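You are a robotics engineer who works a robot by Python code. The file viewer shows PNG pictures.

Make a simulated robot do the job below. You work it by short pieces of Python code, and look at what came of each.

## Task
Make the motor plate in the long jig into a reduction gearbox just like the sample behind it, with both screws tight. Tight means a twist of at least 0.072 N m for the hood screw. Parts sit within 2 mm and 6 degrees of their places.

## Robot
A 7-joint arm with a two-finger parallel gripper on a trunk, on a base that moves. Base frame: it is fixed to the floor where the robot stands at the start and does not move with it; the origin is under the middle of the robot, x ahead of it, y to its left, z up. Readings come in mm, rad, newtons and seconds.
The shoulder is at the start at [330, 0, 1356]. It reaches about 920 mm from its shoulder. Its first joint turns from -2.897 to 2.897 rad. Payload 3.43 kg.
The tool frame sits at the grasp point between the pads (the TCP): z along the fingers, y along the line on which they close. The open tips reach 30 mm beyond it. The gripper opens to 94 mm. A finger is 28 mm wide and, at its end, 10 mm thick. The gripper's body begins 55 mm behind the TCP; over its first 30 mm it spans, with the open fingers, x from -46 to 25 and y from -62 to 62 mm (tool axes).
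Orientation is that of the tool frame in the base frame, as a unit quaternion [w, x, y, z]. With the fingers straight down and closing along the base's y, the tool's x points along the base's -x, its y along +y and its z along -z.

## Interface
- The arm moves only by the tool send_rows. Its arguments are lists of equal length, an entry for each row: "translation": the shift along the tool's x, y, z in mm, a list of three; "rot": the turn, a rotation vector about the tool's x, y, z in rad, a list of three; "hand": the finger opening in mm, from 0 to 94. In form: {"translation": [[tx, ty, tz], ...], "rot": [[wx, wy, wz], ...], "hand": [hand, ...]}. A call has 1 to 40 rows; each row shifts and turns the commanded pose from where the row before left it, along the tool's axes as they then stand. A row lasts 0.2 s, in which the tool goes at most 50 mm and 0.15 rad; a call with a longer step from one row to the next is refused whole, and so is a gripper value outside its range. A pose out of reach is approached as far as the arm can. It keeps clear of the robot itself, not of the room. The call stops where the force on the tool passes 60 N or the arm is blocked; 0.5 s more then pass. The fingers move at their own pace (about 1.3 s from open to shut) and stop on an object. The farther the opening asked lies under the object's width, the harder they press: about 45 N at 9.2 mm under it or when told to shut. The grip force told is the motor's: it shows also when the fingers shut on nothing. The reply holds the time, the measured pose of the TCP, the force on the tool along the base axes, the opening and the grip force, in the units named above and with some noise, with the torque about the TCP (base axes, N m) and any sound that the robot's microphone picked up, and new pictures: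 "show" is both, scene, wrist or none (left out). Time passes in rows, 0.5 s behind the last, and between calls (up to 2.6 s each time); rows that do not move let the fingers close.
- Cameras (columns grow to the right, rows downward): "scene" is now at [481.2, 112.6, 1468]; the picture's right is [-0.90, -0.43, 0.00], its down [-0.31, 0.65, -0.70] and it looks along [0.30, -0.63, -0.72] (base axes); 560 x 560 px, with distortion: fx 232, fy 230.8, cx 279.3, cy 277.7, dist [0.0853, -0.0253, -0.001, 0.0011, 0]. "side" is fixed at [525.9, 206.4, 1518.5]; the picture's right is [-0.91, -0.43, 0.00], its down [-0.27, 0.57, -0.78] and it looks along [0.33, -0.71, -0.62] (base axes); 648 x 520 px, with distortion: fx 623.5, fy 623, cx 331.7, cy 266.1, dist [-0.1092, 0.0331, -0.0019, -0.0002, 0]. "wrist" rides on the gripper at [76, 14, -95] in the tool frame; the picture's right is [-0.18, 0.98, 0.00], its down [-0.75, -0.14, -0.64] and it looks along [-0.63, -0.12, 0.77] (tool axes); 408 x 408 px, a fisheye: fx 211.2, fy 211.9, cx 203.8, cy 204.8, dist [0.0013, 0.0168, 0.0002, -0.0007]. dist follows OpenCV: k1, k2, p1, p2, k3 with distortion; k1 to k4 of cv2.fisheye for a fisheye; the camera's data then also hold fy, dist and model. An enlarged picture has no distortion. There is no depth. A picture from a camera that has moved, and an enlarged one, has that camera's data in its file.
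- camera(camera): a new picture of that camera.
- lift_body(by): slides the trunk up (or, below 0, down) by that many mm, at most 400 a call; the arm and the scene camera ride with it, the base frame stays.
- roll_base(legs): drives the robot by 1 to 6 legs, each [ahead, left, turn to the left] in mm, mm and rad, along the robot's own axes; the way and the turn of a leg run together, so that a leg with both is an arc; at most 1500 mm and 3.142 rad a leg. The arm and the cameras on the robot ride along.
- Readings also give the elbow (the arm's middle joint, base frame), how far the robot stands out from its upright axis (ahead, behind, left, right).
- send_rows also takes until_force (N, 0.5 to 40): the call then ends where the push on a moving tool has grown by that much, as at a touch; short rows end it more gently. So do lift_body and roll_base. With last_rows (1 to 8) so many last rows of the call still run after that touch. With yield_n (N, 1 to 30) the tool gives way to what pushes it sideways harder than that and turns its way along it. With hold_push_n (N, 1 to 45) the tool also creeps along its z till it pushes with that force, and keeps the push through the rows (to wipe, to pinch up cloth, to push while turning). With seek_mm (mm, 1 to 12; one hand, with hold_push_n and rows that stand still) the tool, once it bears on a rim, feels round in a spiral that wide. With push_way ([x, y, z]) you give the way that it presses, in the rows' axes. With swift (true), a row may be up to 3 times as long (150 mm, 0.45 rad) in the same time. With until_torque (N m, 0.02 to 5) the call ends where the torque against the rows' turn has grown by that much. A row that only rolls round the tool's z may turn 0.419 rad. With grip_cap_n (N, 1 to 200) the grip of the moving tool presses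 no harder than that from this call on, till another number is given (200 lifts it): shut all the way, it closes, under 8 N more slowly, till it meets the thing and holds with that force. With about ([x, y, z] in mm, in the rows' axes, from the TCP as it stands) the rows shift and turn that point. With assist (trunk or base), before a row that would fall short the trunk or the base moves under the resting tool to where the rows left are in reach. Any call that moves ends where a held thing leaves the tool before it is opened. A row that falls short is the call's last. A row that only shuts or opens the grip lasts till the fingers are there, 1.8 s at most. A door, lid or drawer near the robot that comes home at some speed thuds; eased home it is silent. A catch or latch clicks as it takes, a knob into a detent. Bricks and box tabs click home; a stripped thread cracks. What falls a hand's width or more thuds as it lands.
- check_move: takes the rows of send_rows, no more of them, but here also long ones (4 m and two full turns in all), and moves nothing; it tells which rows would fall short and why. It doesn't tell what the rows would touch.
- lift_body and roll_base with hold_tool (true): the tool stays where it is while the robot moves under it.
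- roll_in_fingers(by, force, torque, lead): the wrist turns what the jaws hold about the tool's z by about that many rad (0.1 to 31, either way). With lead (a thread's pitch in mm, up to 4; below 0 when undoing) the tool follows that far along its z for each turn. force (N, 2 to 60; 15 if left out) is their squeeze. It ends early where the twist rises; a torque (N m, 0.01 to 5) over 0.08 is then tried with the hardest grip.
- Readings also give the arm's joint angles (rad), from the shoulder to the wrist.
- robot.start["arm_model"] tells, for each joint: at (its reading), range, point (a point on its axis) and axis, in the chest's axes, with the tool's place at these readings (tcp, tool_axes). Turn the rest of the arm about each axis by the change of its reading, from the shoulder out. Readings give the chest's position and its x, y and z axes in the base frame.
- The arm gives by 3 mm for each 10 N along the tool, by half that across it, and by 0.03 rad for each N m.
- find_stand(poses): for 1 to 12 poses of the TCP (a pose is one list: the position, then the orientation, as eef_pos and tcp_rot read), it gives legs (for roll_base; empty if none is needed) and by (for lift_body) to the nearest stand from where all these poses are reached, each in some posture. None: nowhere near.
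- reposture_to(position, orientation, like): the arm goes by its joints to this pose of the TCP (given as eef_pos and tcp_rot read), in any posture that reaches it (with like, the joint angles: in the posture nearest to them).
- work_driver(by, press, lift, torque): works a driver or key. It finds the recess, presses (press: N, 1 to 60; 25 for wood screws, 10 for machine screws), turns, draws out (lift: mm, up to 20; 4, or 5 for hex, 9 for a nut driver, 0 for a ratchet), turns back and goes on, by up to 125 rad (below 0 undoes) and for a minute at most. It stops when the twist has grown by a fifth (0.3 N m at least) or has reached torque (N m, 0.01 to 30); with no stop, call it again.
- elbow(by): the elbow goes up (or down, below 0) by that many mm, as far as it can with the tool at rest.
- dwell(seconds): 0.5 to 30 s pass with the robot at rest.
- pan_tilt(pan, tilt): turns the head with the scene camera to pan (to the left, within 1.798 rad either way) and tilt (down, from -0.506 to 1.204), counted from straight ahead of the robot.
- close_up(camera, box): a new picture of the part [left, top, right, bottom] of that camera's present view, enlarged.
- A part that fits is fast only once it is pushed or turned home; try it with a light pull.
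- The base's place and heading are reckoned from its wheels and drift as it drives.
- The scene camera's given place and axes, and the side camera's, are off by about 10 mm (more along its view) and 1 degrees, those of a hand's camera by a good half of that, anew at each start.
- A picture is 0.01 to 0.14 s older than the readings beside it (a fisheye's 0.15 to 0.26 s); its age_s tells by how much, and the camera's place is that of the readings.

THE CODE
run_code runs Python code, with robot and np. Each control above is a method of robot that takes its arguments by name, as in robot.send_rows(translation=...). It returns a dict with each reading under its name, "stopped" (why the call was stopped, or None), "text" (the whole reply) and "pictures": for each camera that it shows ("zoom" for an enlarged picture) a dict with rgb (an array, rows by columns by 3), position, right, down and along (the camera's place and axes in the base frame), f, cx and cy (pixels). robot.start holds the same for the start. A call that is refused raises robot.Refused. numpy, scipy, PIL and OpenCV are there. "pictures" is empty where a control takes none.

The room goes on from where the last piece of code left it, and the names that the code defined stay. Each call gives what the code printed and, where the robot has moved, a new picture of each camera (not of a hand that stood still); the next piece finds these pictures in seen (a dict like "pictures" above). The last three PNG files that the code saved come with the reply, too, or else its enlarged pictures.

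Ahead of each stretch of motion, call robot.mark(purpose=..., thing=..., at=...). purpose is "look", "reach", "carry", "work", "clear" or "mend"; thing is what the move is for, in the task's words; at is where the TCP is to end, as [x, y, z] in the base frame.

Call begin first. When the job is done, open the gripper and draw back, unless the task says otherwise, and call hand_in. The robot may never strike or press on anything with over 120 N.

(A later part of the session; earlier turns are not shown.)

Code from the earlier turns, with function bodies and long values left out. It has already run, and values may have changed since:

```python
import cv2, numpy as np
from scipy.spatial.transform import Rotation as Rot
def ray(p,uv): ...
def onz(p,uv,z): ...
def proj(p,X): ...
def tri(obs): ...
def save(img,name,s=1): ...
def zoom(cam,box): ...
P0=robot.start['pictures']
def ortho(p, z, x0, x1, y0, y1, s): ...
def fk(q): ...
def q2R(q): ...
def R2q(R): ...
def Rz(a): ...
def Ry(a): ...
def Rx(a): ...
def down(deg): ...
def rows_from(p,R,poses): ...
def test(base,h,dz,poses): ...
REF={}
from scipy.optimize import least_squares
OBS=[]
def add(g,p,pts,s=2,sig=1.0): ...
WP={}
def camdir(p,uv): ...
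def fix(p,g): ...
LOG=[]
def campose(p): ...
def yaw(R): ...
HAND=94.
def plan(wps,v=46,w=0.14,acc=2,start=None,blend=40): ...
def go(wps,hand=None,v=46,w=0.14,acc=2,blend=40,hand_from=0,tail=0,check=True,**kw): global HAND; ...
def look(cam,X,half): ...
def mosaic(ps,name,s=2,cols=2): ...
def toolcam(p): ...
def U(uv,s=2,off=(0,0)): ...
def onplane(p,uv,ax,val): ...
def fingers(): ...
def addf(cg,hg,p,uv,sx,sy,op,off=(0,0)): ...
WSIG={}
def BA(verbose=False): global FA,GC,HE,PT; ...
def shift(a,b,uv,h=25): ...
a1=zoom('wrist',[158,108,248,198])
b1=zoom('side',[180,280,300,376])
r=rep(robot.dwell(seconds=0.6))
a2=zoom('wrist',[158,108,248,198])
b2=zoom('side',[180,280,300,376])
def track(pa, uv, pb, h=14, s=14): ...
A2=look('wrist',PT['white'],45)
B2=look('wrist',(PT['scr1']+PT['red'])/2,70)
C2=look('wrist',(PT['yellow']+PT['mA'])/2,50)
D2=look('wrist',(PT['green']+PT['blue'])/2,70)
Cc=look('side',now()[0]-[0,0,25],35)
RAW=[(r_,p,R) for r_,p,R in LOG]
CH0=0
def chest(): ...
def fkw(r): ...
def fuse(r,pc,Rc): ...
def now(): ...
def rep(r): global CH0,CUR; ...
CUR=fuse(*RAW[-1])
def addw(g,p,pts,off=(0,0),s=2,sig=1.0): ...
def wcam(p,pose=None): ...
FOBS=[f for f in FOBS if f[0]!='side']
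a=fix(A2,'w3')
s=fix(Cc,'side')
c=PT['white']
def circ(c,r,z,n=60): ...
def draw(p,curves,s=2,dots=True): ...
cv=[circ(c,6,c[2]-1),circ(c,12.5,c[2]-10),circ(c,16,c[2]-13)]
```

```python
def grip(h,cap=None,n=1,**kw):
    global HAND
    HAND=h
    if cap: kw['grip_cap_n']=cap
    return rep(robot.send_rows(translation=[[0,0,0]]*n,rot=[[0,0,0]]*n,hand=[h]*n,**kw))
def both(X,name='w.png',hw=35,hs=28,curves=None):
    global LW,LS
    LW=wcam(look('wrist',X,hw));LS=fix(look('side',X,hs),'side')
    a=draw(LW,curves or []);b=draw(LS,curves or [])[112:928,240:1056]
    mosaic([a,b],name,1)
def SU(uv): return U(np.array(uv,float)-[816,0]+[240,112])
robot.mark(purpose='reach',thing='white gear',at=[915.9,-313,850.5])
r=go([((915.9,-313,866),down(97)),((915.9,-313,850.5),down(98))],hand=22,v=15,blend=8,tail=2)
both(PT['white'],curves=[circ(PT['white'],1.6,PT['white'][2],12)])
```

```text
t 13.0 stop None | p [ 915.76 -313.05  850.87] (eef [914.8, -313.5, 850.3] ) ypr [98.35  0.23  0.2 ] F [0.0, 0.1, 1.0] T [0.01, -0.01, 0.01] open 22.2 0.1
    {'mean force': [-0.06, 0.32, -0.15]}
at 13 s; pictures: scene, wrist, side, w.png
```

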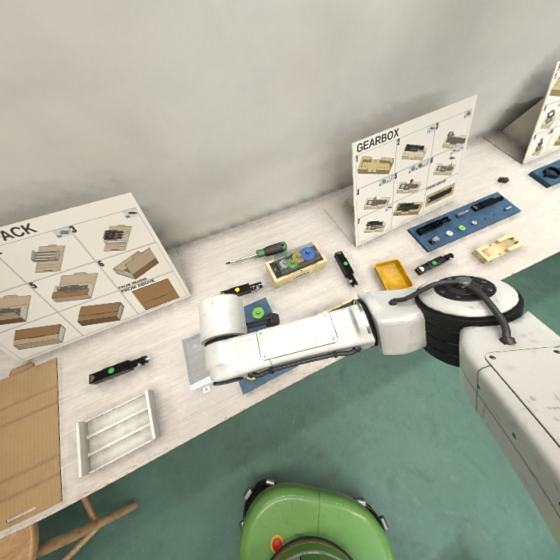

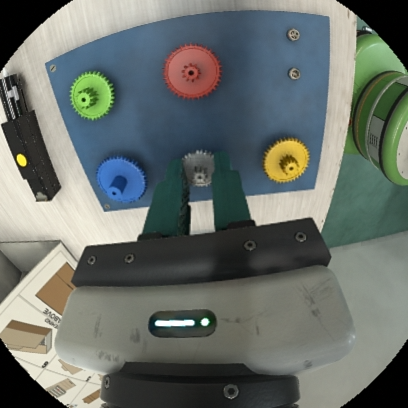

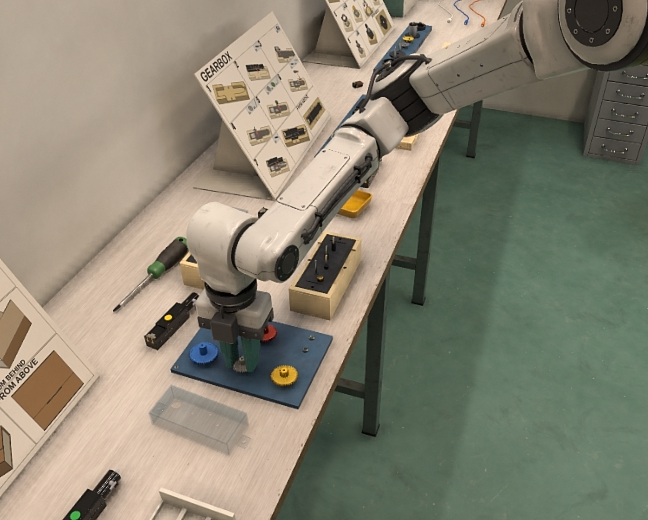

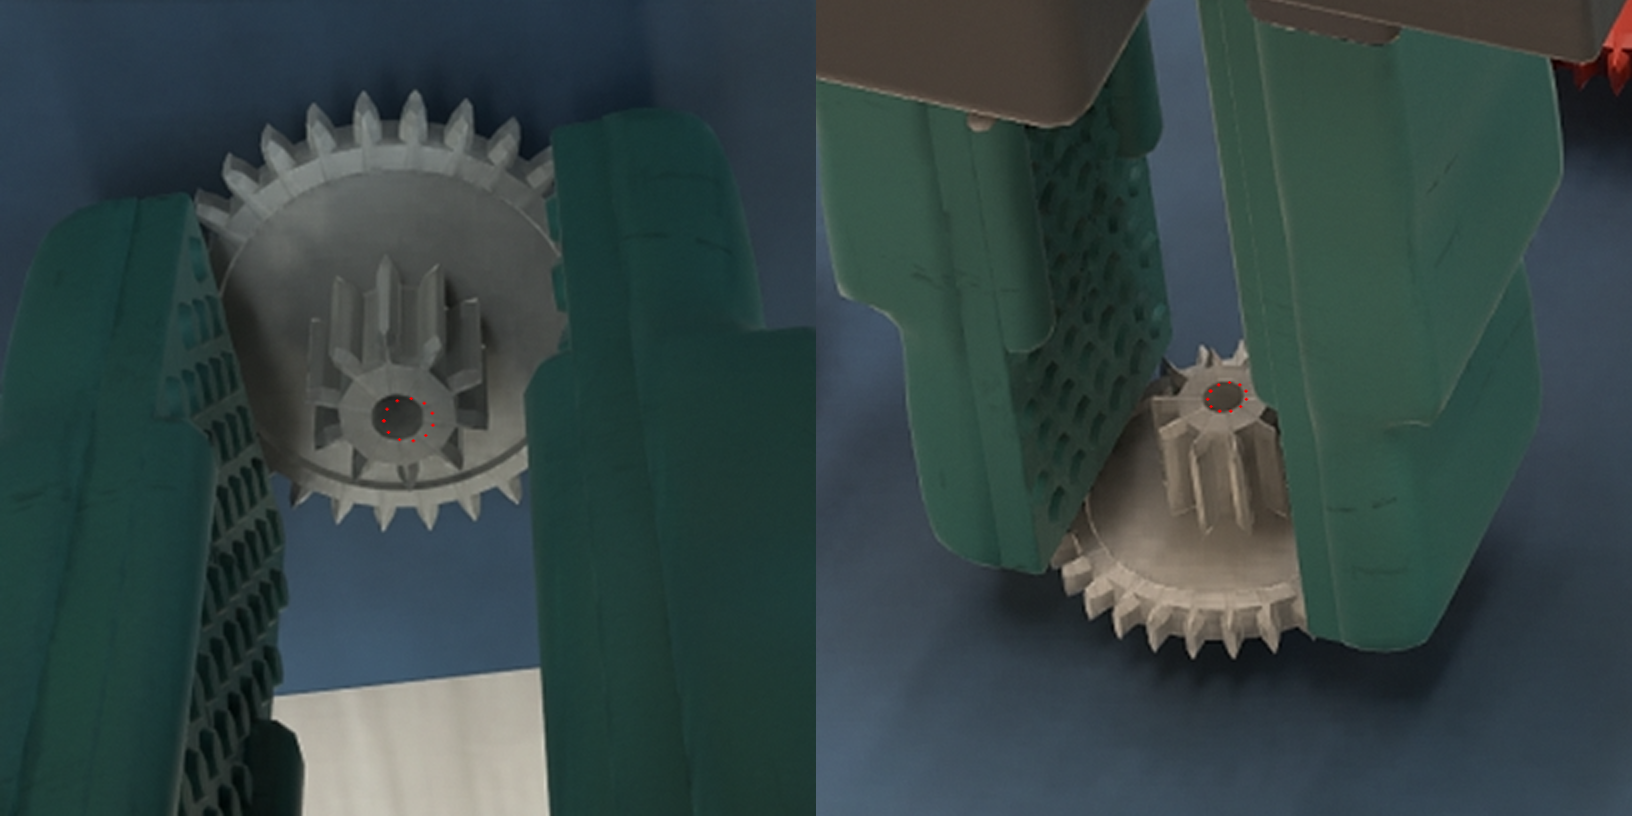

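```python
def patch(p,c,h,s=12):
    t=np.arange(-h*s,h*s+1)/s;X,Y=np.meshgrid(c[0]+t,c[1]+t)
    uv=proj(p,np.c_[X.ravel(),Y.ravel(),np.full(X.size,c[2])]).reshape(X.shape+(2,)).astype(np.float32)
    g=cv2.cvtColor(p['rgb'],cv2.COLOR_RGB2GRAY).astype(np.float32)
    return cv2.remap(g,uv[...,0],uv[...,1],cv2.INTER_CUBIC)
TEMPL={}
def mkt(n,p,g,uv,h,off=(0,0)):
    q=fix(p,g);TEMPL[n]=(patch(q,onz(q,U(uv,off=off),PT[n][2]),h),h)
def find(n,p,srch=3):
    t,h=TEMPL[n];m=cv2.matchTemplate(patch(p,PT[n],h+srch),t,cv2.TM_CCOEFF_NORMED)
    j,i=np.unravel_index(m[1:-1,1:-1].argmax(),m[1:-1,1:-1].shape);i+=1;j+=1
    sub=lambda a,b,c:0.5*(a-c)/(a-2*b+c)
    d=np.array([i+sub(*m[j,i-1:i+2]),j+sub(*m[j-1:j+2,i]),12*srch])/12-srch
    return PT[n]+d,m.max()
mkt('white',A2,'w3',(407,420.5),2.5);mkt('red',B2,'w3',(1005,553),2.5,(816,0));mkt('yellow',C2,'w3',(231,1213),3,(0,816));mkt('green',D2,'w3',(1221,1104),3,(816,816));mkt('blue',D2,'w3',(1415,1462),3,(816,816))
mkt('mB',B2,'w3',(1545,18),5,(816,0));mkt('mA',C2,'w3',(428,1326),6,(0,816));mkt('ms2',D2,'w3',(1005,938),5,(816,816));mkt('ms1',D2,'w3',(1396,1529),5,(816,816))
for n,uv,h in [('h1',(247,696),4),('h2',(849,406),4),('js1',(469,414),4),('js2',(635,699),4),('r1a',(261,604),4),('r1b',(332,739),4),('r2a',(769,363),4),('r2b',(847,487),4),('r3a',(301,529),3),('r3b',(683,351),3),('r4a',(423,751),3),('r4b',(813,562),3)]:
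    mkt(n,REF['s2_jig'],'s2',uv,h)
def auto(g,names,thr=0.75):
    for n in names:
        p=look('wrist',PT[n],34);q=wcam(p);X,sc=find(n,q);print(n,(X-PT[n])[:2],round(float(sc),2),end='; ')
        if sc>thr: addw(g,p,{n:proj(q,X)},s=1,sig=1.5)
    print()
auto('w4',['white','red','yellow','green','blue','mA','mB','ms1','ms2'])
FOBS.append(('side','w4',{k:v for k,v in LS.items() if k!='rgb'},SU((1043,575)),-1,-1,22.1))
WSIG['w4']=0.25
BA()
for n in ('white','pin1','h1','h2','mA','jBb'):print(n,PT[n])
def blank(): save(np.zeros((8,8,3)),'n.png')
blank()
```

```text
white [ 0.64 -0.26] 0.98; red [ 0.99 -0.47] 0.96; yellow [ 0.38 -0.66] 0.99; green [ 1.22 -0.26] 0.99; blue [0.84 0.16] 0.98; mA [ 0.18 -0.76] 0.99; mB [  0.19 -13.06] -0.01; ms1 [0.79 0.62] 0.94; ms2 [ 1.69 -0.4 ] 0.99; 
rms 0.6987520659243716 worst [('s2', 'ShA', 1.8), ('side', 'ShB', 1.7), ('side', 'ShA', 1.7), ('w1', 'jB', 1.6), ('s2', 'pin1', 1.6)]
HE [  3.49   2.03 -13.03  -7.     8.48  -1.93] finger [-0.17 -0.2 ] [0.34 0.72 0.12 0.5  0.71 0.69 0.23 0.48 1.23 1.21]
side [ 0.57  0.07  1.52  5.49 -1.02 -7.47]
s2 [-1.26 -6.45  2.44 -2.82  2.03  4.93]
w1 [ 1.78  0.64 -0.5   1.19 -0.4  -4.13]
w2 [-0.46 -2.05  0.81 -1.08  2.75  1.26]
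w3 [ 0.26 -0.22  0.2  -0.23 -0.33  1.33]
w4 [-0.29  0.26 -0.21  0.08  0.55 -1.4 ]
white [ 916.12 -313.33  829.83]
pin1 [ 890.84 -516.83  879.19]
h1 [ 881.43 -483.59  850.89]
h2 [ 894.39 -623.23  850.85]
mA [ 807.77 -284.32  807.36]
jBb [ 844.28 -471.79  799.66]
at 13 s; pictures: n.png
```

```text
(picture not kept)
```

```python
def orth(p,c,z,h,s=10): return ortho(p,z,c[0]-h,c[0]+h,c[1]-h,c[1]+h,s)
def phase(p,c,z,r,N,a0=0,a1=360):
    t=np.radians(np.arange(a0,a1,0.25));g=p['rgb'].astype(np.float32).max(2);v=0
    for rr in np.atleast_1d(r):
        uv=proj(p,np.c_[c[0]+rr*np.cos(t),c[1]+rr*np.sin(t),np.full(len(t),z)]).astype(np.float32)
        v=v+cv2.remap(g,uv[None,:,0],uv[None,:,1],cv2.INTER_LINEAR)[0]
    v=v-v.mean();best=max(np.atleast_1d(N),key=lambda n:abs((v*np.exp(1j*n*t)).sum()));f=(v*np.exp(1j*best*t)).mean()
    return int(best),round(float(np.degrees(np.angle(f))/best),2),round(float(abs(f)/v.std()),2)
zt=PT['white'][2]
for n,p,r_,r2 in [('white',A2,15.2,5.2),('green',D2,17.2,6.2),('yellow',C2,19.2,6.2),('blue',D2,22.2,6)]:
    for q in (fix(p,'w3'),fix(REF['s2_mat'],'s2')):
        print(n,phase(q,PT[n],zt-12,[r_-.3,r_,r_+.3],range(26,50)),phase(q,PT[n],zt-1,[r2-.5,r2],range(8,15)))
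q=fix(REF['s2_jig'],'s2');print(phase(q,PT['pinion'],PT['pinion'][2]-1,[4.7,5.2],10))
for a,b in [('pinion','pin1'),('pin1','pin2'),('pin2','pin3'),('pin3','pin4')]:
    d=PT[b]-PT[a];print(a,b,np.hypot(*d[:2]),np.degrees(np.arctan2(d[1],d[0])))
r=grip(0,cap=18)
both(PT['white'],curves=[circ(PT['white'],1.6,PT['white'][2],12)])
```

```text
white (30, -0.67, 0.4) (9, -3.28, 0.35)
white (30, -0.76, 0.62) (10, -13.7, 0.37)
green (34, -4.25, 0.44) (12, -0.59, 0.28)
green (34, -4.27, 0.59) (12, -0.59, 0.27)
yellow (38, -1.43, 0.32) (11, -15.75, 0.33)
yellow (38, -1.34, 0.67) (12, 11.0, 0.42)
blue (43, 3.43, 0.24) (9, -14.35, 0.11)
blue (44, 0.24, 0.42) (9, 16.94, 0.02)
(10, -12.75, 0.54)
pinion pin1 20.25457094421211 -44.20361347410152
pin1 pin2 22.17037795820915 -114.72454848864261
pin2 pin3 25.4272948441987 -66.15895745974211
pin3 pin4 28.04097200987415 -90.96663214099084
t 14.4 stop None | p [ 916.16 -313.06  850.9 ] (eef [914.9, -313.4, 850.4] ) ypr [98.3   0.38 -0.17] F [-0.1, -0.2, 1.0] T [0.02, 0.03, 0.0] open 10.1 19.7
    {'mean force': [0.12, -0.06, 1.08]}
at 14 s; pictures: scene, wrist, side, w.png
```

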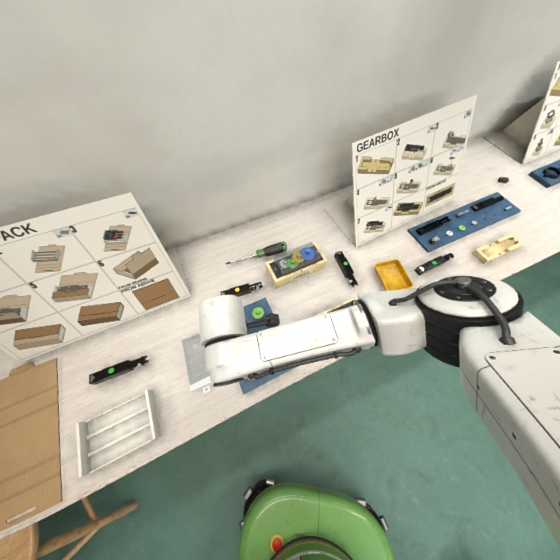

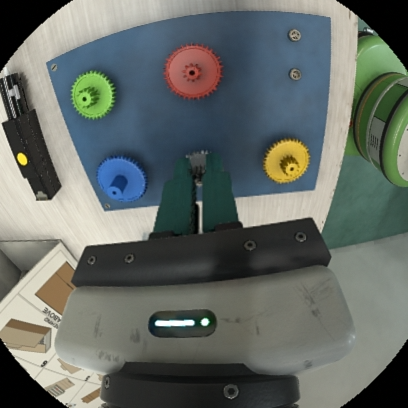

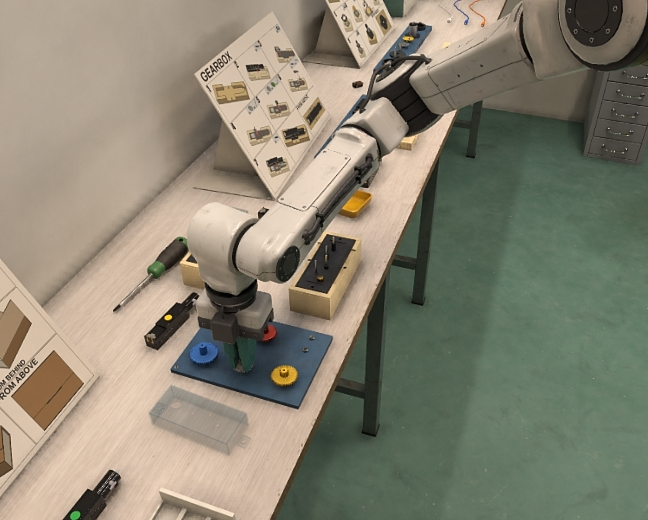

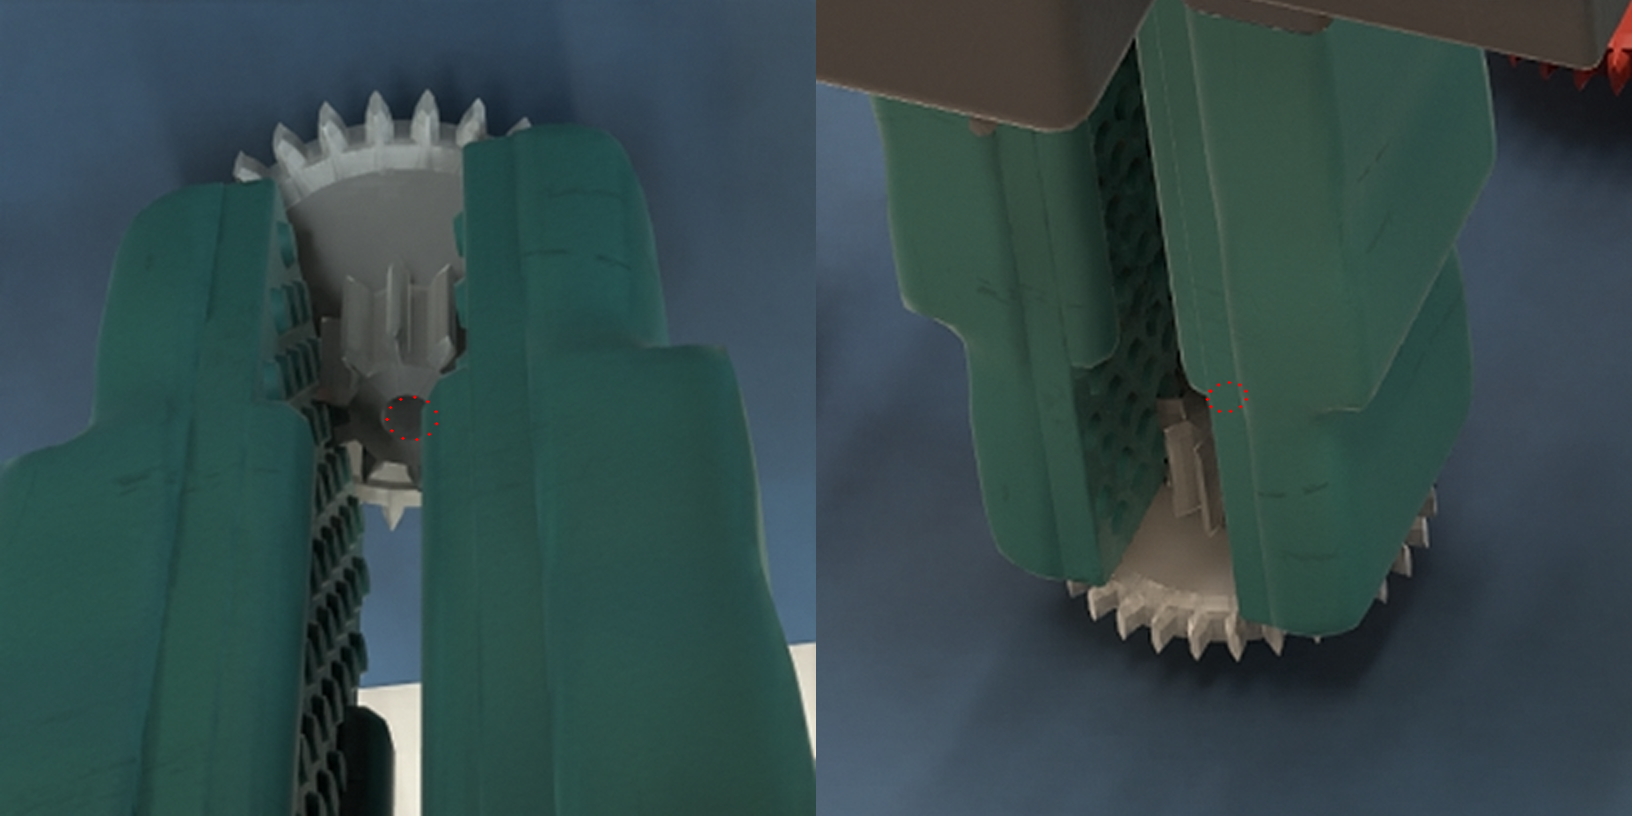

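```python
def pnp(names,thr=0.7,extra=None,verbose=True):
    # true tool pose in the map from the hand camera
    ds=[];Xs=[];txt=''
    for n in names:
        u=proj(wcam(P0['wrist']),PT[n])
        if np.linalg.norm(u-204)>215 or u.min()<12 or u.max()>396: continue
        p=look('wrist',PT[n],34);q=wcam(p);X,sc=find(n,q);txt+='%s %s %.2f; '%(n,(X-PT[n])[:2],sc)
        if sc>thr and np.linalg.norm(X-PT[n])<2.9: ds.append(camdir(p,proj(q,X)));Xs.append(PT[n])
    ds=np.array(ds);Xs=np.array(Xs);t0,R0=CUR
    def pose(x): return t0+x[:3],Rot.from_rotvec(x[3:]/1000).as_matrix()@R0
    def res(x):
        t,R=pose(x);v=(Xs-(t+R@HE[0]))@(R@HE[1]);return np.r_[((v-ds*np.linalg.norm(v,axis=1)[:,None])/0.12).ravel(),x[:3]/[1,1,.5],x[3:]/[1.5,1.5,5]]
    s=least_squares(res,np.zeros(6));t,R=pose(s.x)
    if verbose:print(txt)
    print('pnp n',len(ds),'d',s.x,'rms mm %.2f'%(0.12*np.sqrt((s.fun[:-6]**2).sum()/len(ds))),'->',t,yaw(R))
    return t,R
t,R=pnp(['red','yellow','green','blue','mA','ms1','ms2'])
GT=R.T@(PT['white']-t);print('gear top in tool',GT);G0=LW
robot.mark(purpose='carry',thing='white gear',at=[890.8,-516.8,888])
p=CUR[0];tg=PT['pin1']
r=go([(p+[0,0,14],down(98.3)),(p+[0,0,34],None),((900,-400,930),down(92)),((tg[0],tg[1],930),down(86.3)),((tg[0],tg[1],919),None)],v=40,acc=3,blend=30,tail=2)
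JL=['h1','h2','js1','js2','r1a','r1b','r2a','r2b','r3a','r3b','r4a','r4b']
t,R=pnp(JL);print(t+R@(GT+[0,0,15]),tg)
both(tg-[0,0,5],hw=50,hs=35,curves=[circ(tg,3.5,851.9,24),circ(t+R@GT,16,(t+R@GT)[2]-13)])
```

```text
red [ 0.47 -0.26] 0.96; yellow [0.43 0.01] 0.99; green [ 0.63 -0.48] 0.99; blue [ 0.83 -0.19] 0.98; mA [0.51 0.13] 0.99; ms1 [ 1.08 -0.01] 0.94; ms2 [ 0.97 -0.83] 0.99; 
pnp n 7 d [-0.55  0.33 -0.43  0.38  1.41  2.51] rms mm 0.09 -> [ 915.61 -312.72  850.46] [98.44  0.34 -0.09]
gear top in tool [ 0.55 -0.39 20.64]
t 16.9 stop None | p [ 890.4  -517.79  919.59] (eef [890.5, -518.2, 919.3] ) ypr [86.27  0.26  0.18] F [1.0, -0.1, -0.2] T [-0.01, 0.01, 0.02] open 10.1 19.9
    {'mean force': [-0.1, 0.08, -0.47]}
h1 [-0.6  -2.43] 0.34; h2 [0.76 0.18] 0.78; js1 [0.83 0.58] 0.62; js2 [-2.96  1.08] 0.29; r1a [3.53 1.28] 0.21; r1b [ 1.09 -0.84] 0.71; r2a [0.72 0.04] 0.79; r2b [0.76 0.55] 0.82; r3a [ 1.4  -1.13] 0.36; r3b [0.81 0.15] 0.90; r4a [1.17 0.52] 0.66; r4b [0.48 0.69] 0.82; 
pnp n 6 d [-0.98 -0.34  1.17  2.05  1.17  2.61] rms mm 0.32 -> [ 889.42 -518.13  920.76] [86.42  0.14  0.25]
[ 889.61 -518.79  885.12] [ 890.84 -516.83  879.19]
at 17 s; pictures: scene, wrist, side, w.png
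```

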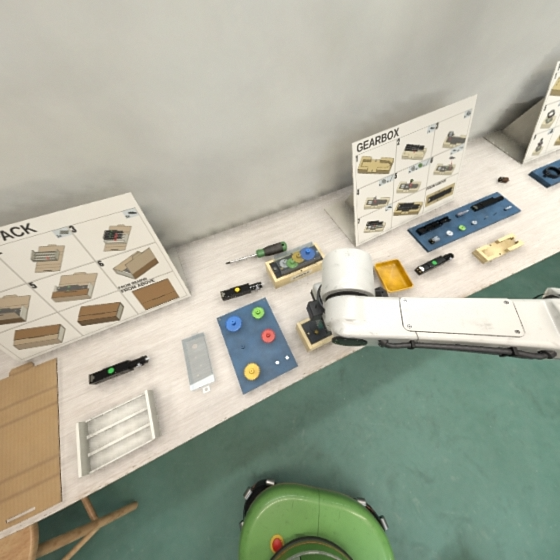

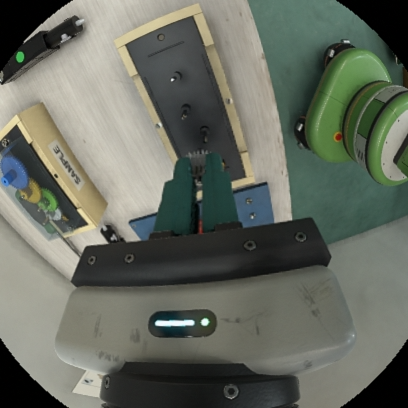

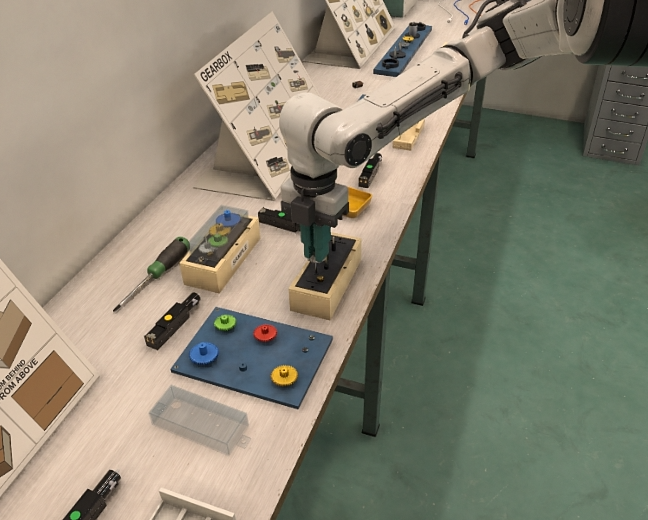

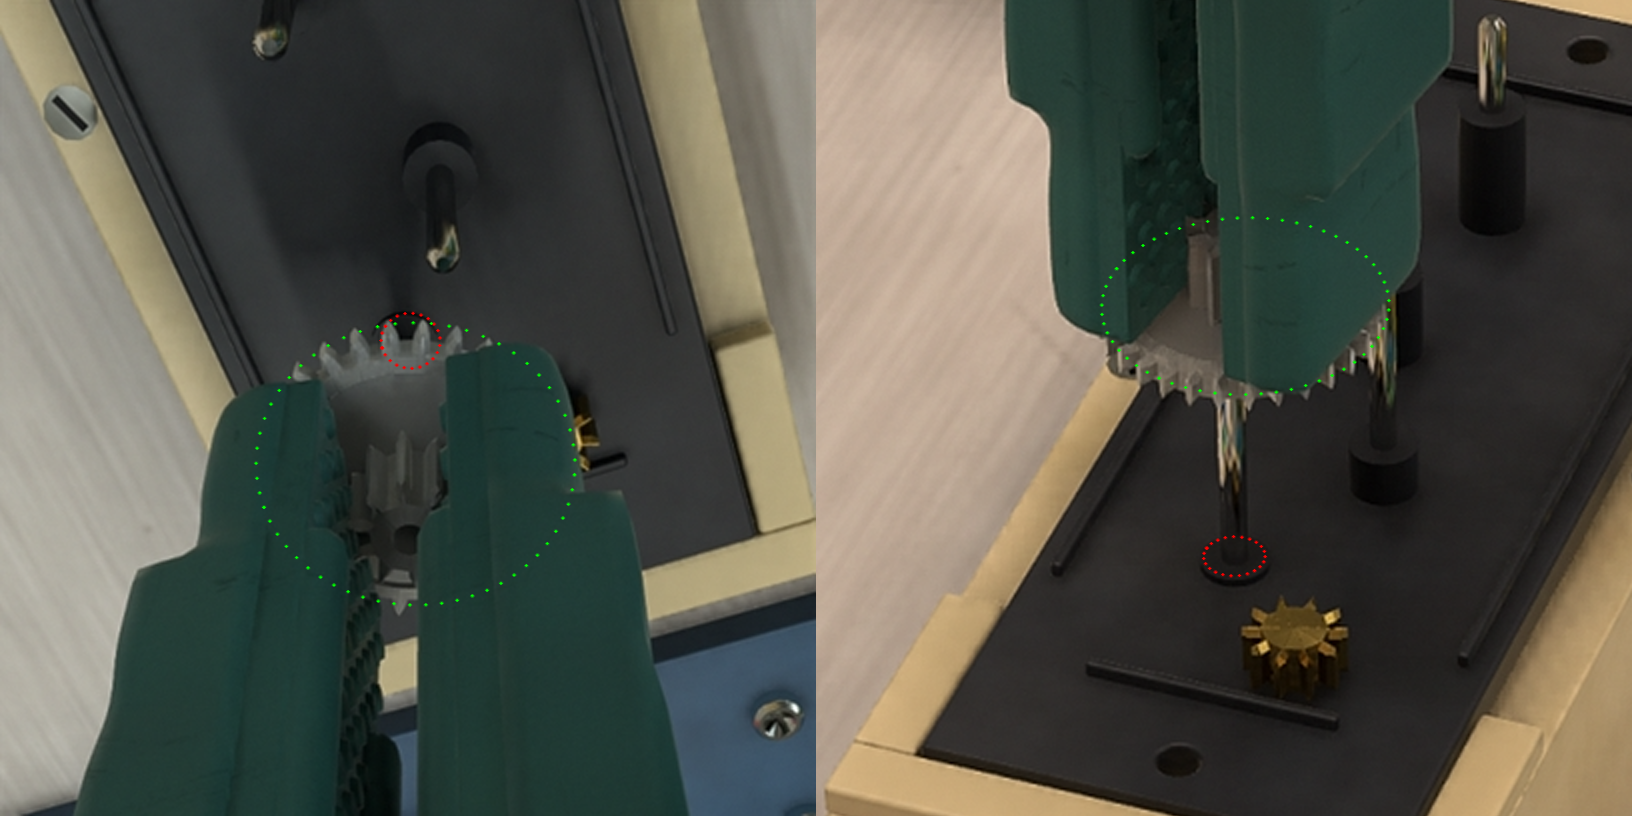

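```python
A=look('wrist',(PT['r2a']+PT['r2b'])/2,34);B=look('wrist',(PT['js1']+PT['js2'])/2,50)
def bright(p,g=0.6):
    q=dict(p);q['rgb']=(255*(p['rgb']/255.)**g).astype(np.uint8);return q
mosaic([bright(A),bright(B)],'w.png')
```

```text
at 17 s; pictures: w.png
```

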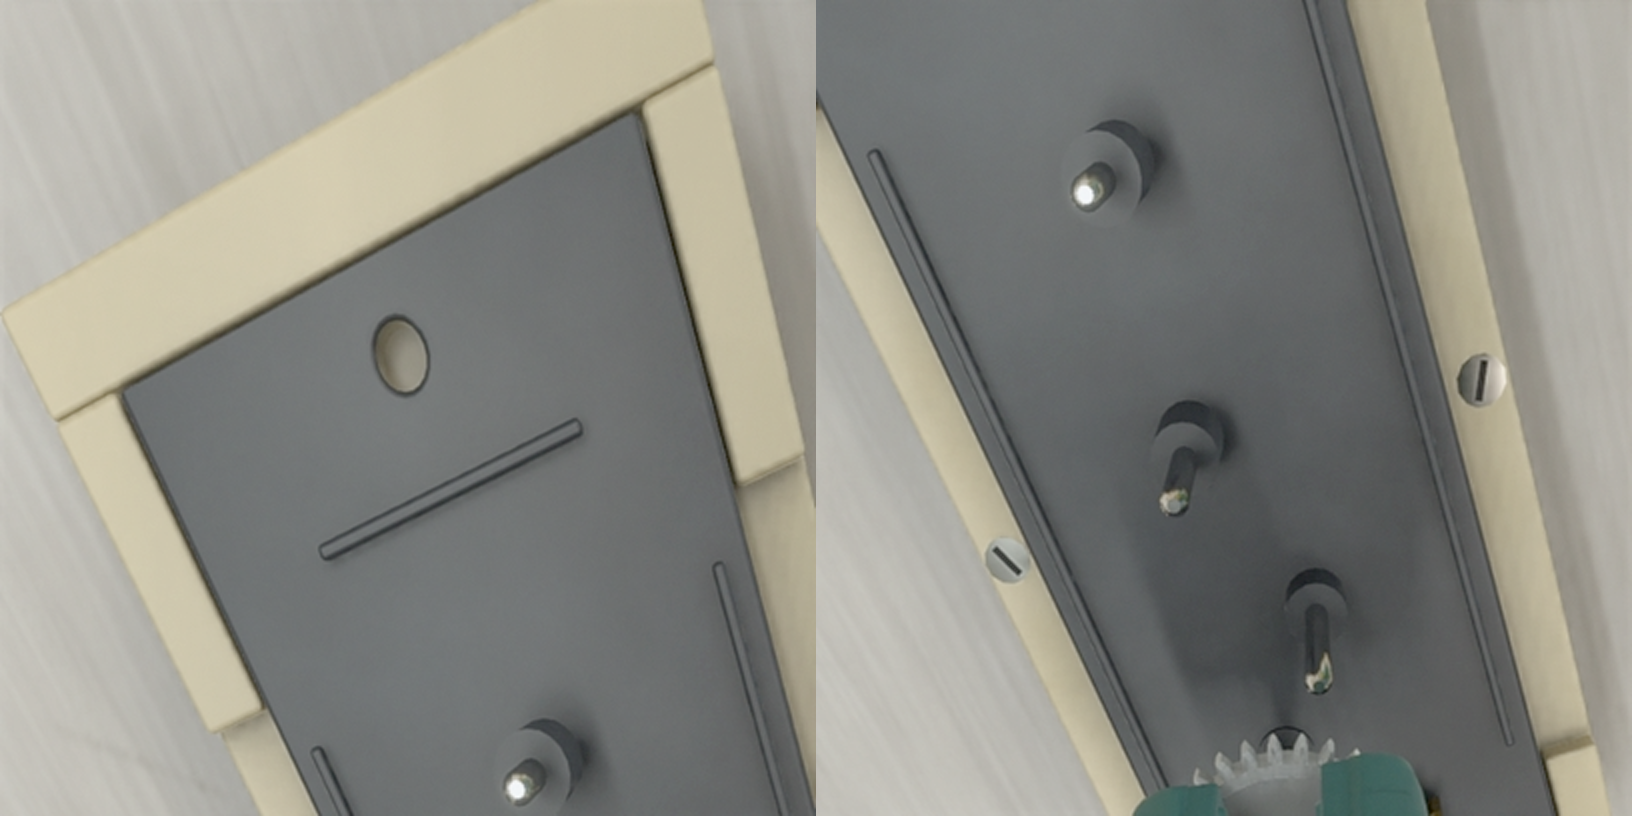

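```python
addw('w5',A,dict(h2=(401,355),r2a=(325,552),r2b=(577,428),r4b=(719,567),r3b=(318,751),pin4=(517,790)),sig=2)
addw('w5',B,dict(js1=(1007,560),js2=(1482,380),pin4=(1085,194),pin3=(1174,504),pin2=(1319,685),r3b=(875,155),r4a=(1509,742),sh4=(1102,178),sh3=(1184,455),sh2=(1316,611)),off=(816,0),sig=1.5)
def obspic(g,n): return [o['p'] for o in OBS if o['g']==g and o['n']==n][0]
add('w1',obspic('w1','h1'),dict(sh1=(184,377),sh2=(107,254)))
def raw(p): 
    q=dict(p);q.update({k:P0['side'][k] for k in ('position','right','down','along')});return q
FOBS=[(f[0],f[1],raw(f[2]) if f[0]=='side' else f[2])+tuple(f[3:]) for f in FOBS]
add('side',raw(LS),dict(sh1=SU((1234,557)),sh2=SU((1383,449)),sh4=SU((1492,108))),s=1,sig=1.5)
add('s2',REF['s2_jig'],dict(sh1=(383,595),sh2=(499,598),sh3=(585,504),sh4=(720,455)),sig=1.5)
WSIG.update(w3=0.4,w4=0.4,w5=0.4)
BA()
for n in ('pin1','sh1','pin2','sh2','pin3','sh3','pin4','sh4','pinion','h1','h2','white'):print(n,PT[n])
for n,uv,h in [('h2',(401,355),4),('r2a',(325,552),4),('r2b',(577,428),4),('r4b',(719,567),3)]: mkt(n,A,'w5',uv,h)
for n,uv,h in [('js1',(1007,560),2.8),('js2',(1482,380),2.8),('r3b',(875,155),3),('r4a',(1509,742),3)]: mkt(n,B,'w5',uv,h,(816,0))
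JL=['h2','js1','js2','r2a','r2b','r3b','r4a','r4b']
t,R=pnp(JL)
# gear in the tool frame, from the bore and the teeth
tc=toolcam(LW);print('bore',onz(tc,U((408,539)),GT[2]))
tg=(PT['pin1']+PT['sh1'])/2
print(t+R@(GT+[0,0,15]),tg)
gc=t+R@GT
mosaic([draw(wcam(look('wrist',gc-[0,0,6],34),(t,R)),[circ(gc,1.6,gc[2],12),circ(gc,12.5,gc[2]-11),circ(gc,16,gc[2]-15)]),
        draw(fix(look('side',gc-[0,0,20],28),'side'),[circ(gc,1.6,gc[2],12),circ(gc,12.5,gc[2]-11),circ(gc,16,gc[2]-15)])[112:928,240:1056]],'w.png',1)
```

```text
rms 0.7100329002645716 worst [('s2', 'sh4', 2.3), ('s2', 'ShA', 1.8), ('w1', 'jB', 1.7), ('side', 'ShB', 1.7), ('side', 'ShA', 1.7)]
HE [  3.47   1.78 -12.81  -7.51   7.97  -3.79] finger [-0.2  -0.24] [0.23 0.56 0.26 0.32 0.89 0.67 0.21 0.6  1.12 0.95]
side [ 0.48 -1.56  0.2   5.41 -1.01 -5.65]
s2 [-0.64 -6.4   1.34 -3.07  2.29  6.74]
w1 [ 2.41  1.27 -0.65 -0.18 -0.29 -4.24]
w2 [-0.37 -1.97  0.78 -1.33  2.47  1.25]
w3 [ 0.35 -0.17  0.23 -0.21 -0.4   1.79]
w4 [-0.21  0.36 -0.2  -0.04  0.47 -1.97]
w5 [-0.28 -0.14 -0.03  0.11  0.36  0.68]
pin1 [ 891.34 -516.37  879.28]
sh1 [ 891.14 -516.52  851.58]
pin2 [ 882.13 -536.46  879.43]
sh2 [ 882.03 -536.72  855.63]
pin3 [ 892.38 -559.6   879.35]
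sh3 [ 892.61 -559.58  859.65]
pin4 [ 892.   -587.63  879.32]
sh4 [ 891.79 -587.62  866.62]
pinion [ 876.83 -502.31  857.35]
h1 [ 881.9  -483.23  850.97]
h2 [ 895.09 -622.62  850.92]
white [ 916.21 -313.28  829.91]
h2 [ 0.16 -0.04] 0.99; js1 [0.35 0.11] 0.96; js2 [0.19 0.24] 0.99; r2a [ 0.17 -0.06] 0.98; r2b [0.3  0.23] 0.99; r3b [0.27 0.22] 0.98; r4a [0.44 0.24] 0.92; r4b [0.18 0.32] 0.98; 
pnp n 8 d [-0.38 -0.17 -0.14  0.41  0.06  2.18] rms mm 0.12 -> [ 890.02 -517.97  919.45] [86.39  0.23  0.18]
bore [ 0.55 -0.17 20.64]
[ 890.25 -518.68  883.81] [ 891.24 -516.44  865.43]
at 17 s; pictures: w.png
```

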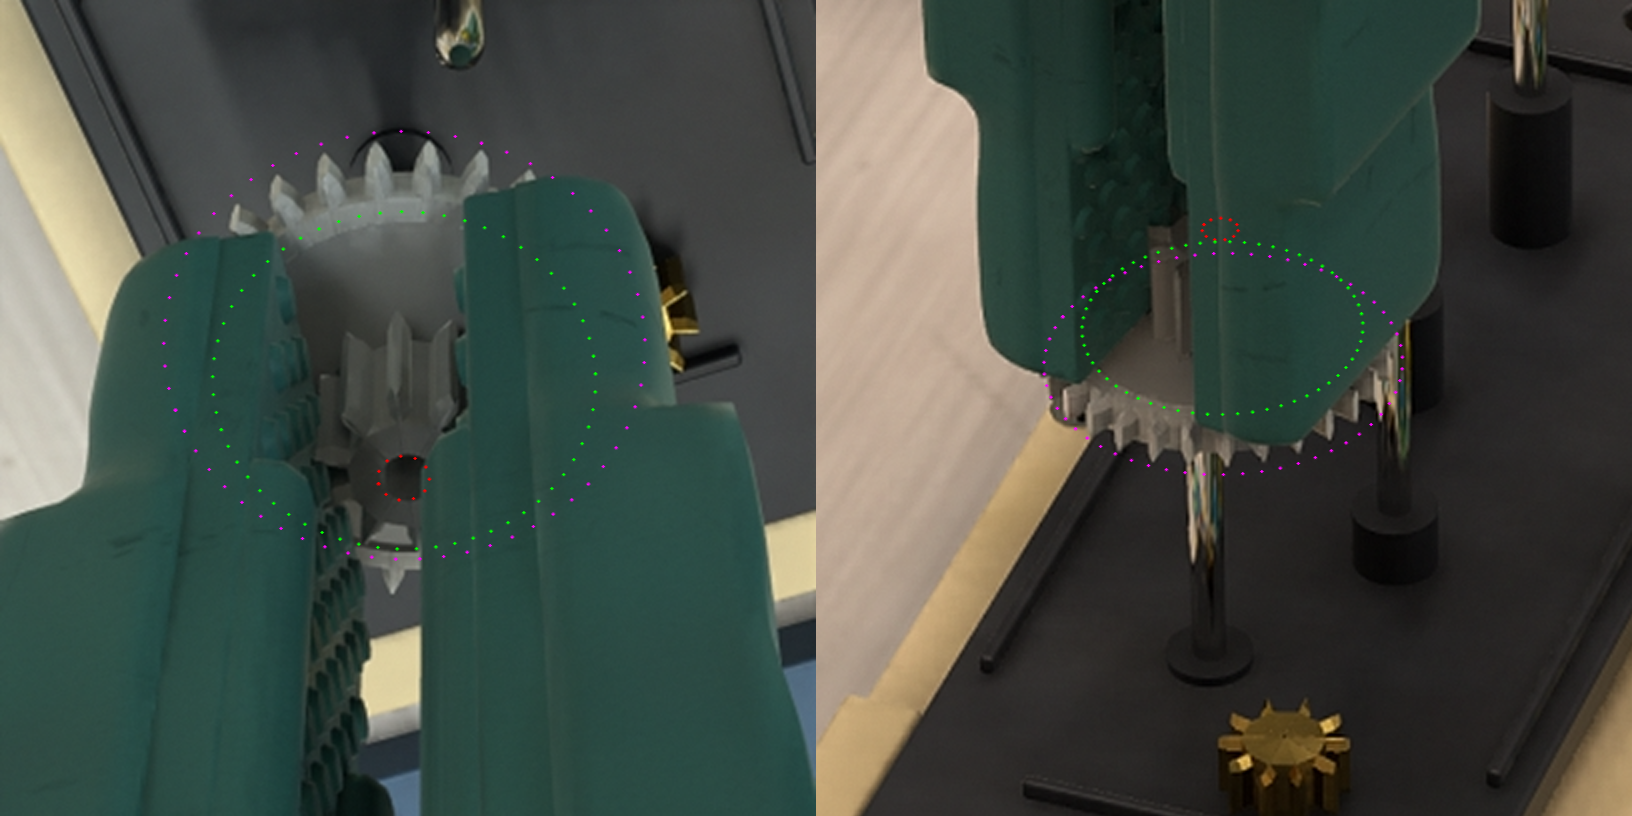

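```python
def rel(steps,hand=None,tail=0,**kw):
    # steps: (world shift, turn about world z in deg, number of rows)
    global HAND
    p,R=CUR;out=[];pp,RR=p.copy(),R
    for d,a,n in steps:
        for i in range(n):
            pp=pp+np.array(d,float)/n;RR=Rz(np.radians(a)/n)@RR;out.append((pp,RR))
    out+=[(pp,RR)]*tail
    T,W=rows_from(p,R,out)
    H=[HAND]*len(T) if hand is None else (list(hand)+[hand[-1]]*(len(T)-len(hand)) if isinstance(hand,list) else [hand]*len(T));HAND=H[-1]
    return rep(robot.send_rows(translation=T,rot=W,hand=H,**kw))
GT=np.array([0.55,-0.25,20.64])
tg=(PT['pin1']+PT['sh1'])/2
e=tg-(t+R@(GT+[0,0,14]))
r=rel([([e[0],e[1],-3.3],0,2)],tail=2)
t,R=pnp(JL,verbose=False);print(t+R@(GT+[0,0,14]),tg)
```

```text
t 17.9 stop None | p [ 891.34 -514.73  915.76] (eef [890.4, -515.6, 914.7] ) ypr [86.27 -0.23 -0.  ] F [-0.2, -0.5, -0.9] T [-0.01, -0.01, 0.01] open 10.1 19.8
    {'mean force': [0.11, -0.14, -0.57]}
pnp n 8 d [ 0.36 -0.23 -0.12  0.08 -0.06  2.52] rms mm 0.12 -> [ 891.71 -514.96  915.65] [86.41 -0.23 -0.01]
[ 891.93 -515.39  881.  ] [ 891.24 -516.44  865.43]
at 18 s; pictures: scene, wrist, side, 234_zoom.png, 236_zoom.png, 238_zoom.png
```

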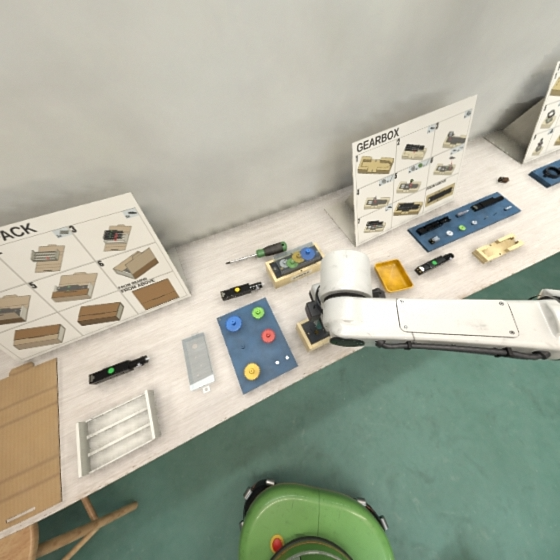

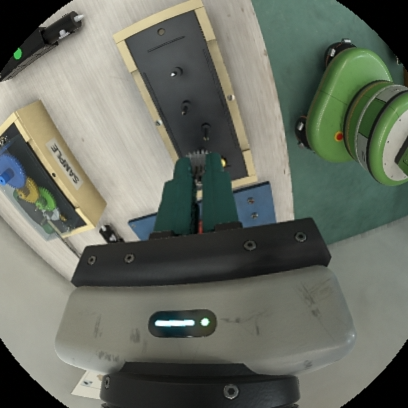

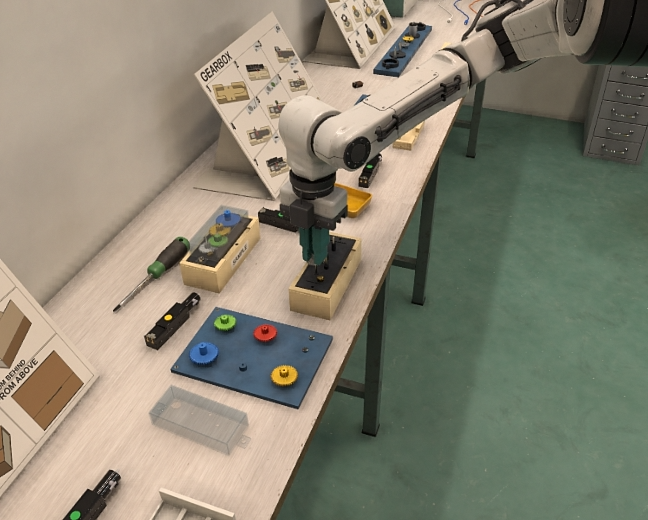

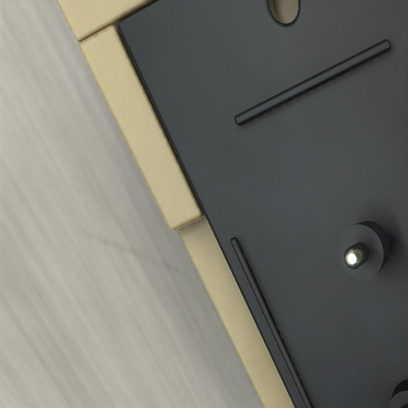

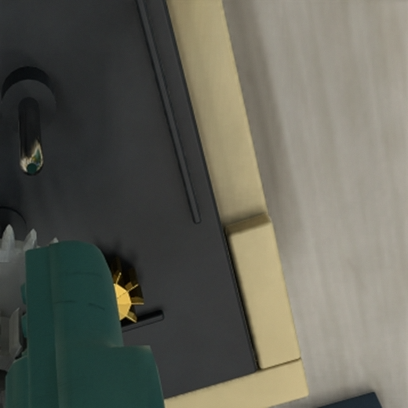

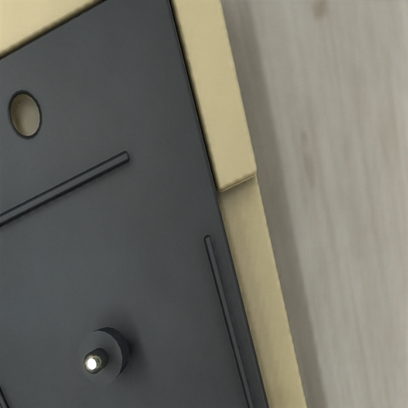

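```python
r=rel([([-0.45,-0.7,-0.5],0,1),([0,0,-7],0,6)],until_force=4,tail=2)
t,R=pnp(JL,verbose=False);print(t+R@(GT+[0,0,14]),tg)
both(t+R@GT-[0,0,14],hw=40,hs=30)
```

```text
t 19.9 stop None | p [ 890.54 -516.24  907.94] (eef [889.8, -517.4, 906.9] ) ypr [86.3  -0.21  0.1 ] F [-0.3, -0.1, 0.3] T [-0.02, -0.01, -0.01] open 10.1 20.2
    {'mean force': [-0.15, 0.03, 0.12]}
pnp n 8 d [ 0.78  0.34  0.29  0.09 -0.24  0.84] rms mm 0.21 -> [ 891.31 -515.9   908.23] [86.34 -0.21  0.08]
[ 891.49 -516.33  873.59] [ 891.24 -516.44  865.43]
at 20 s; pictures: scene, wrist, side, w.png
```

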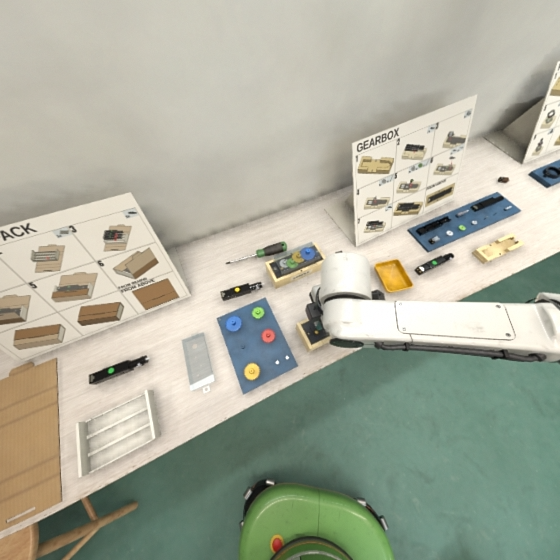

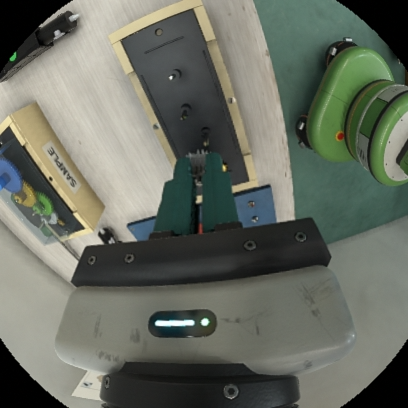

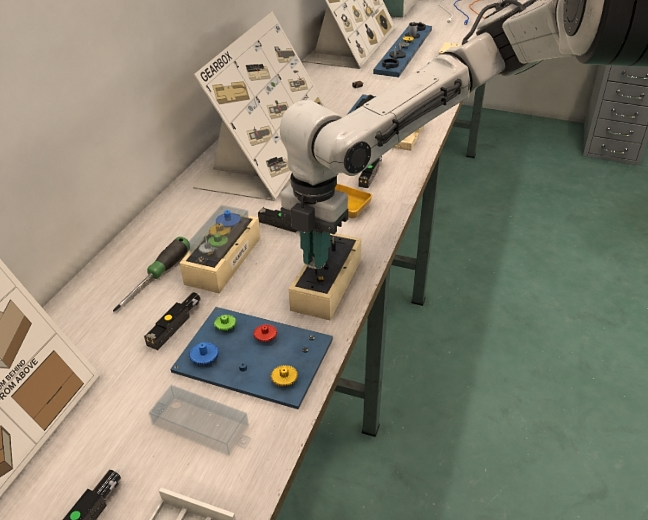

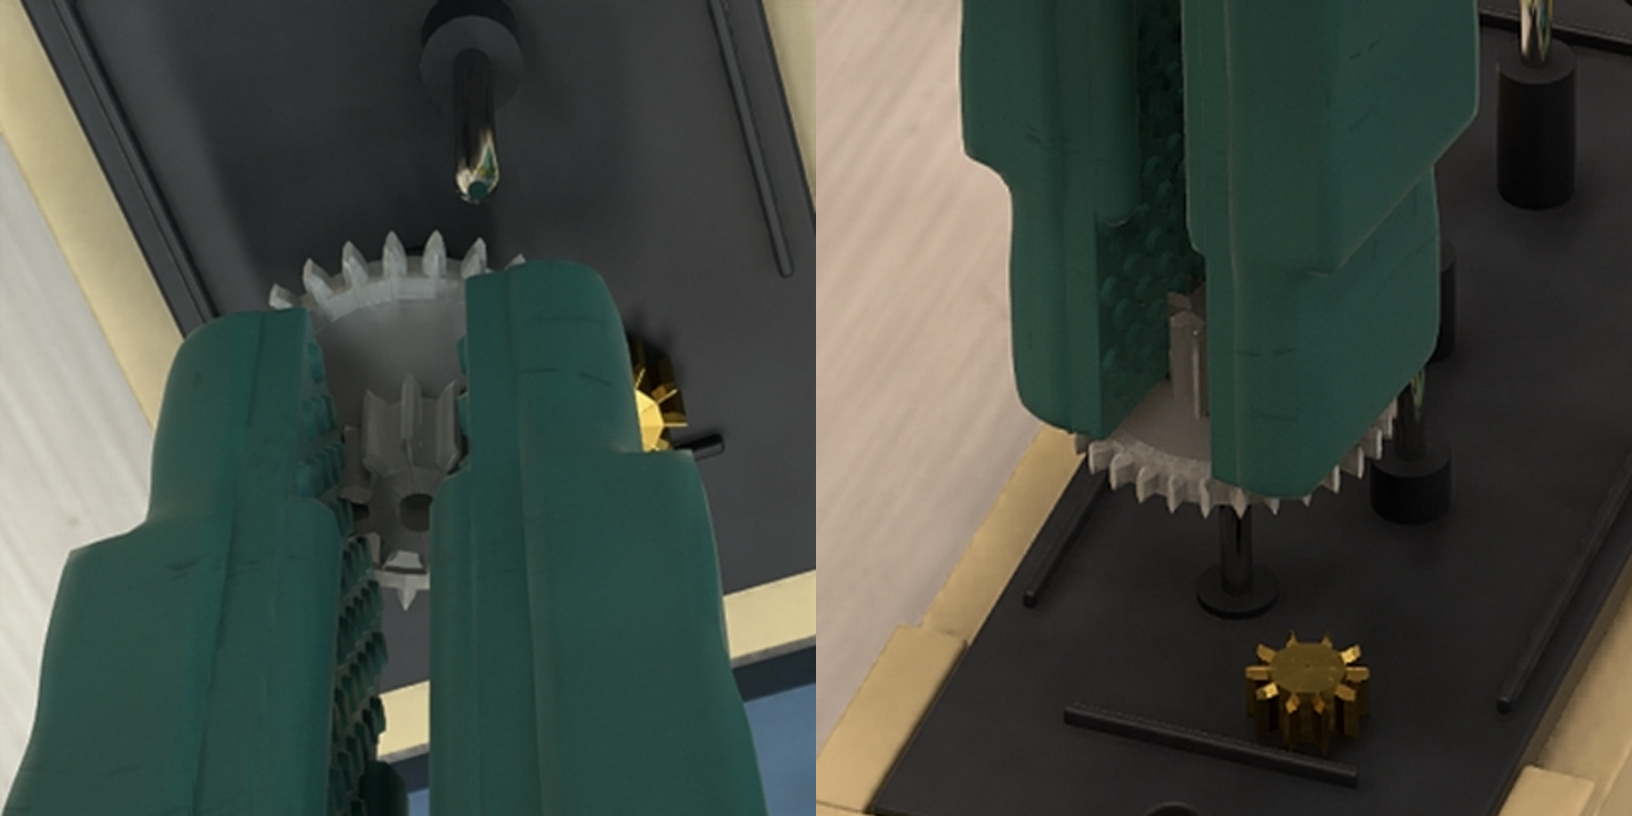

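```python
r=rel([([0,0,-15],0,4),([0,0,-8.5],0,7)],until_force=4,tail=2)
t,R=pnp(JL,verbose=False);print(t+R@(GT+[0,0,14]),PT['sh1'])
both(t+R@GT-[0,0,14],hw=40,hs=30)
```

```text
t 22.6 stop stopped in row 11: the force on the tool changed by as much as was asked; the commanded pose now lies on the row's line, as far along as the tool got | p [ 890.97 -515.11  888.5 ] (eef [890.6, -515.1, 887.0] ) ypr [86.27 -0.34  0.02] F [-0.2, -0.1, 1.0] T [0.0, -0.02, 0.03] open 10.1 19.4
    {'stopped in row 11': "the force on the tool changed by as much as was asked; the commanded pose now lies on the row's line, as far along as the tool got"}
pnp n 8 d [ 0.08 -0.78 -0.17  0.29 -0.92  1.83] rms mm 0.26 -> [ 891.04 -515.9   888.33] [86.37 -0.36 -0.03]
[ 891.29 -516.24  853.68] [ 891.14 -516.52  851.58]
at 23 s; pictures: scene, wrist, side, w.png
```

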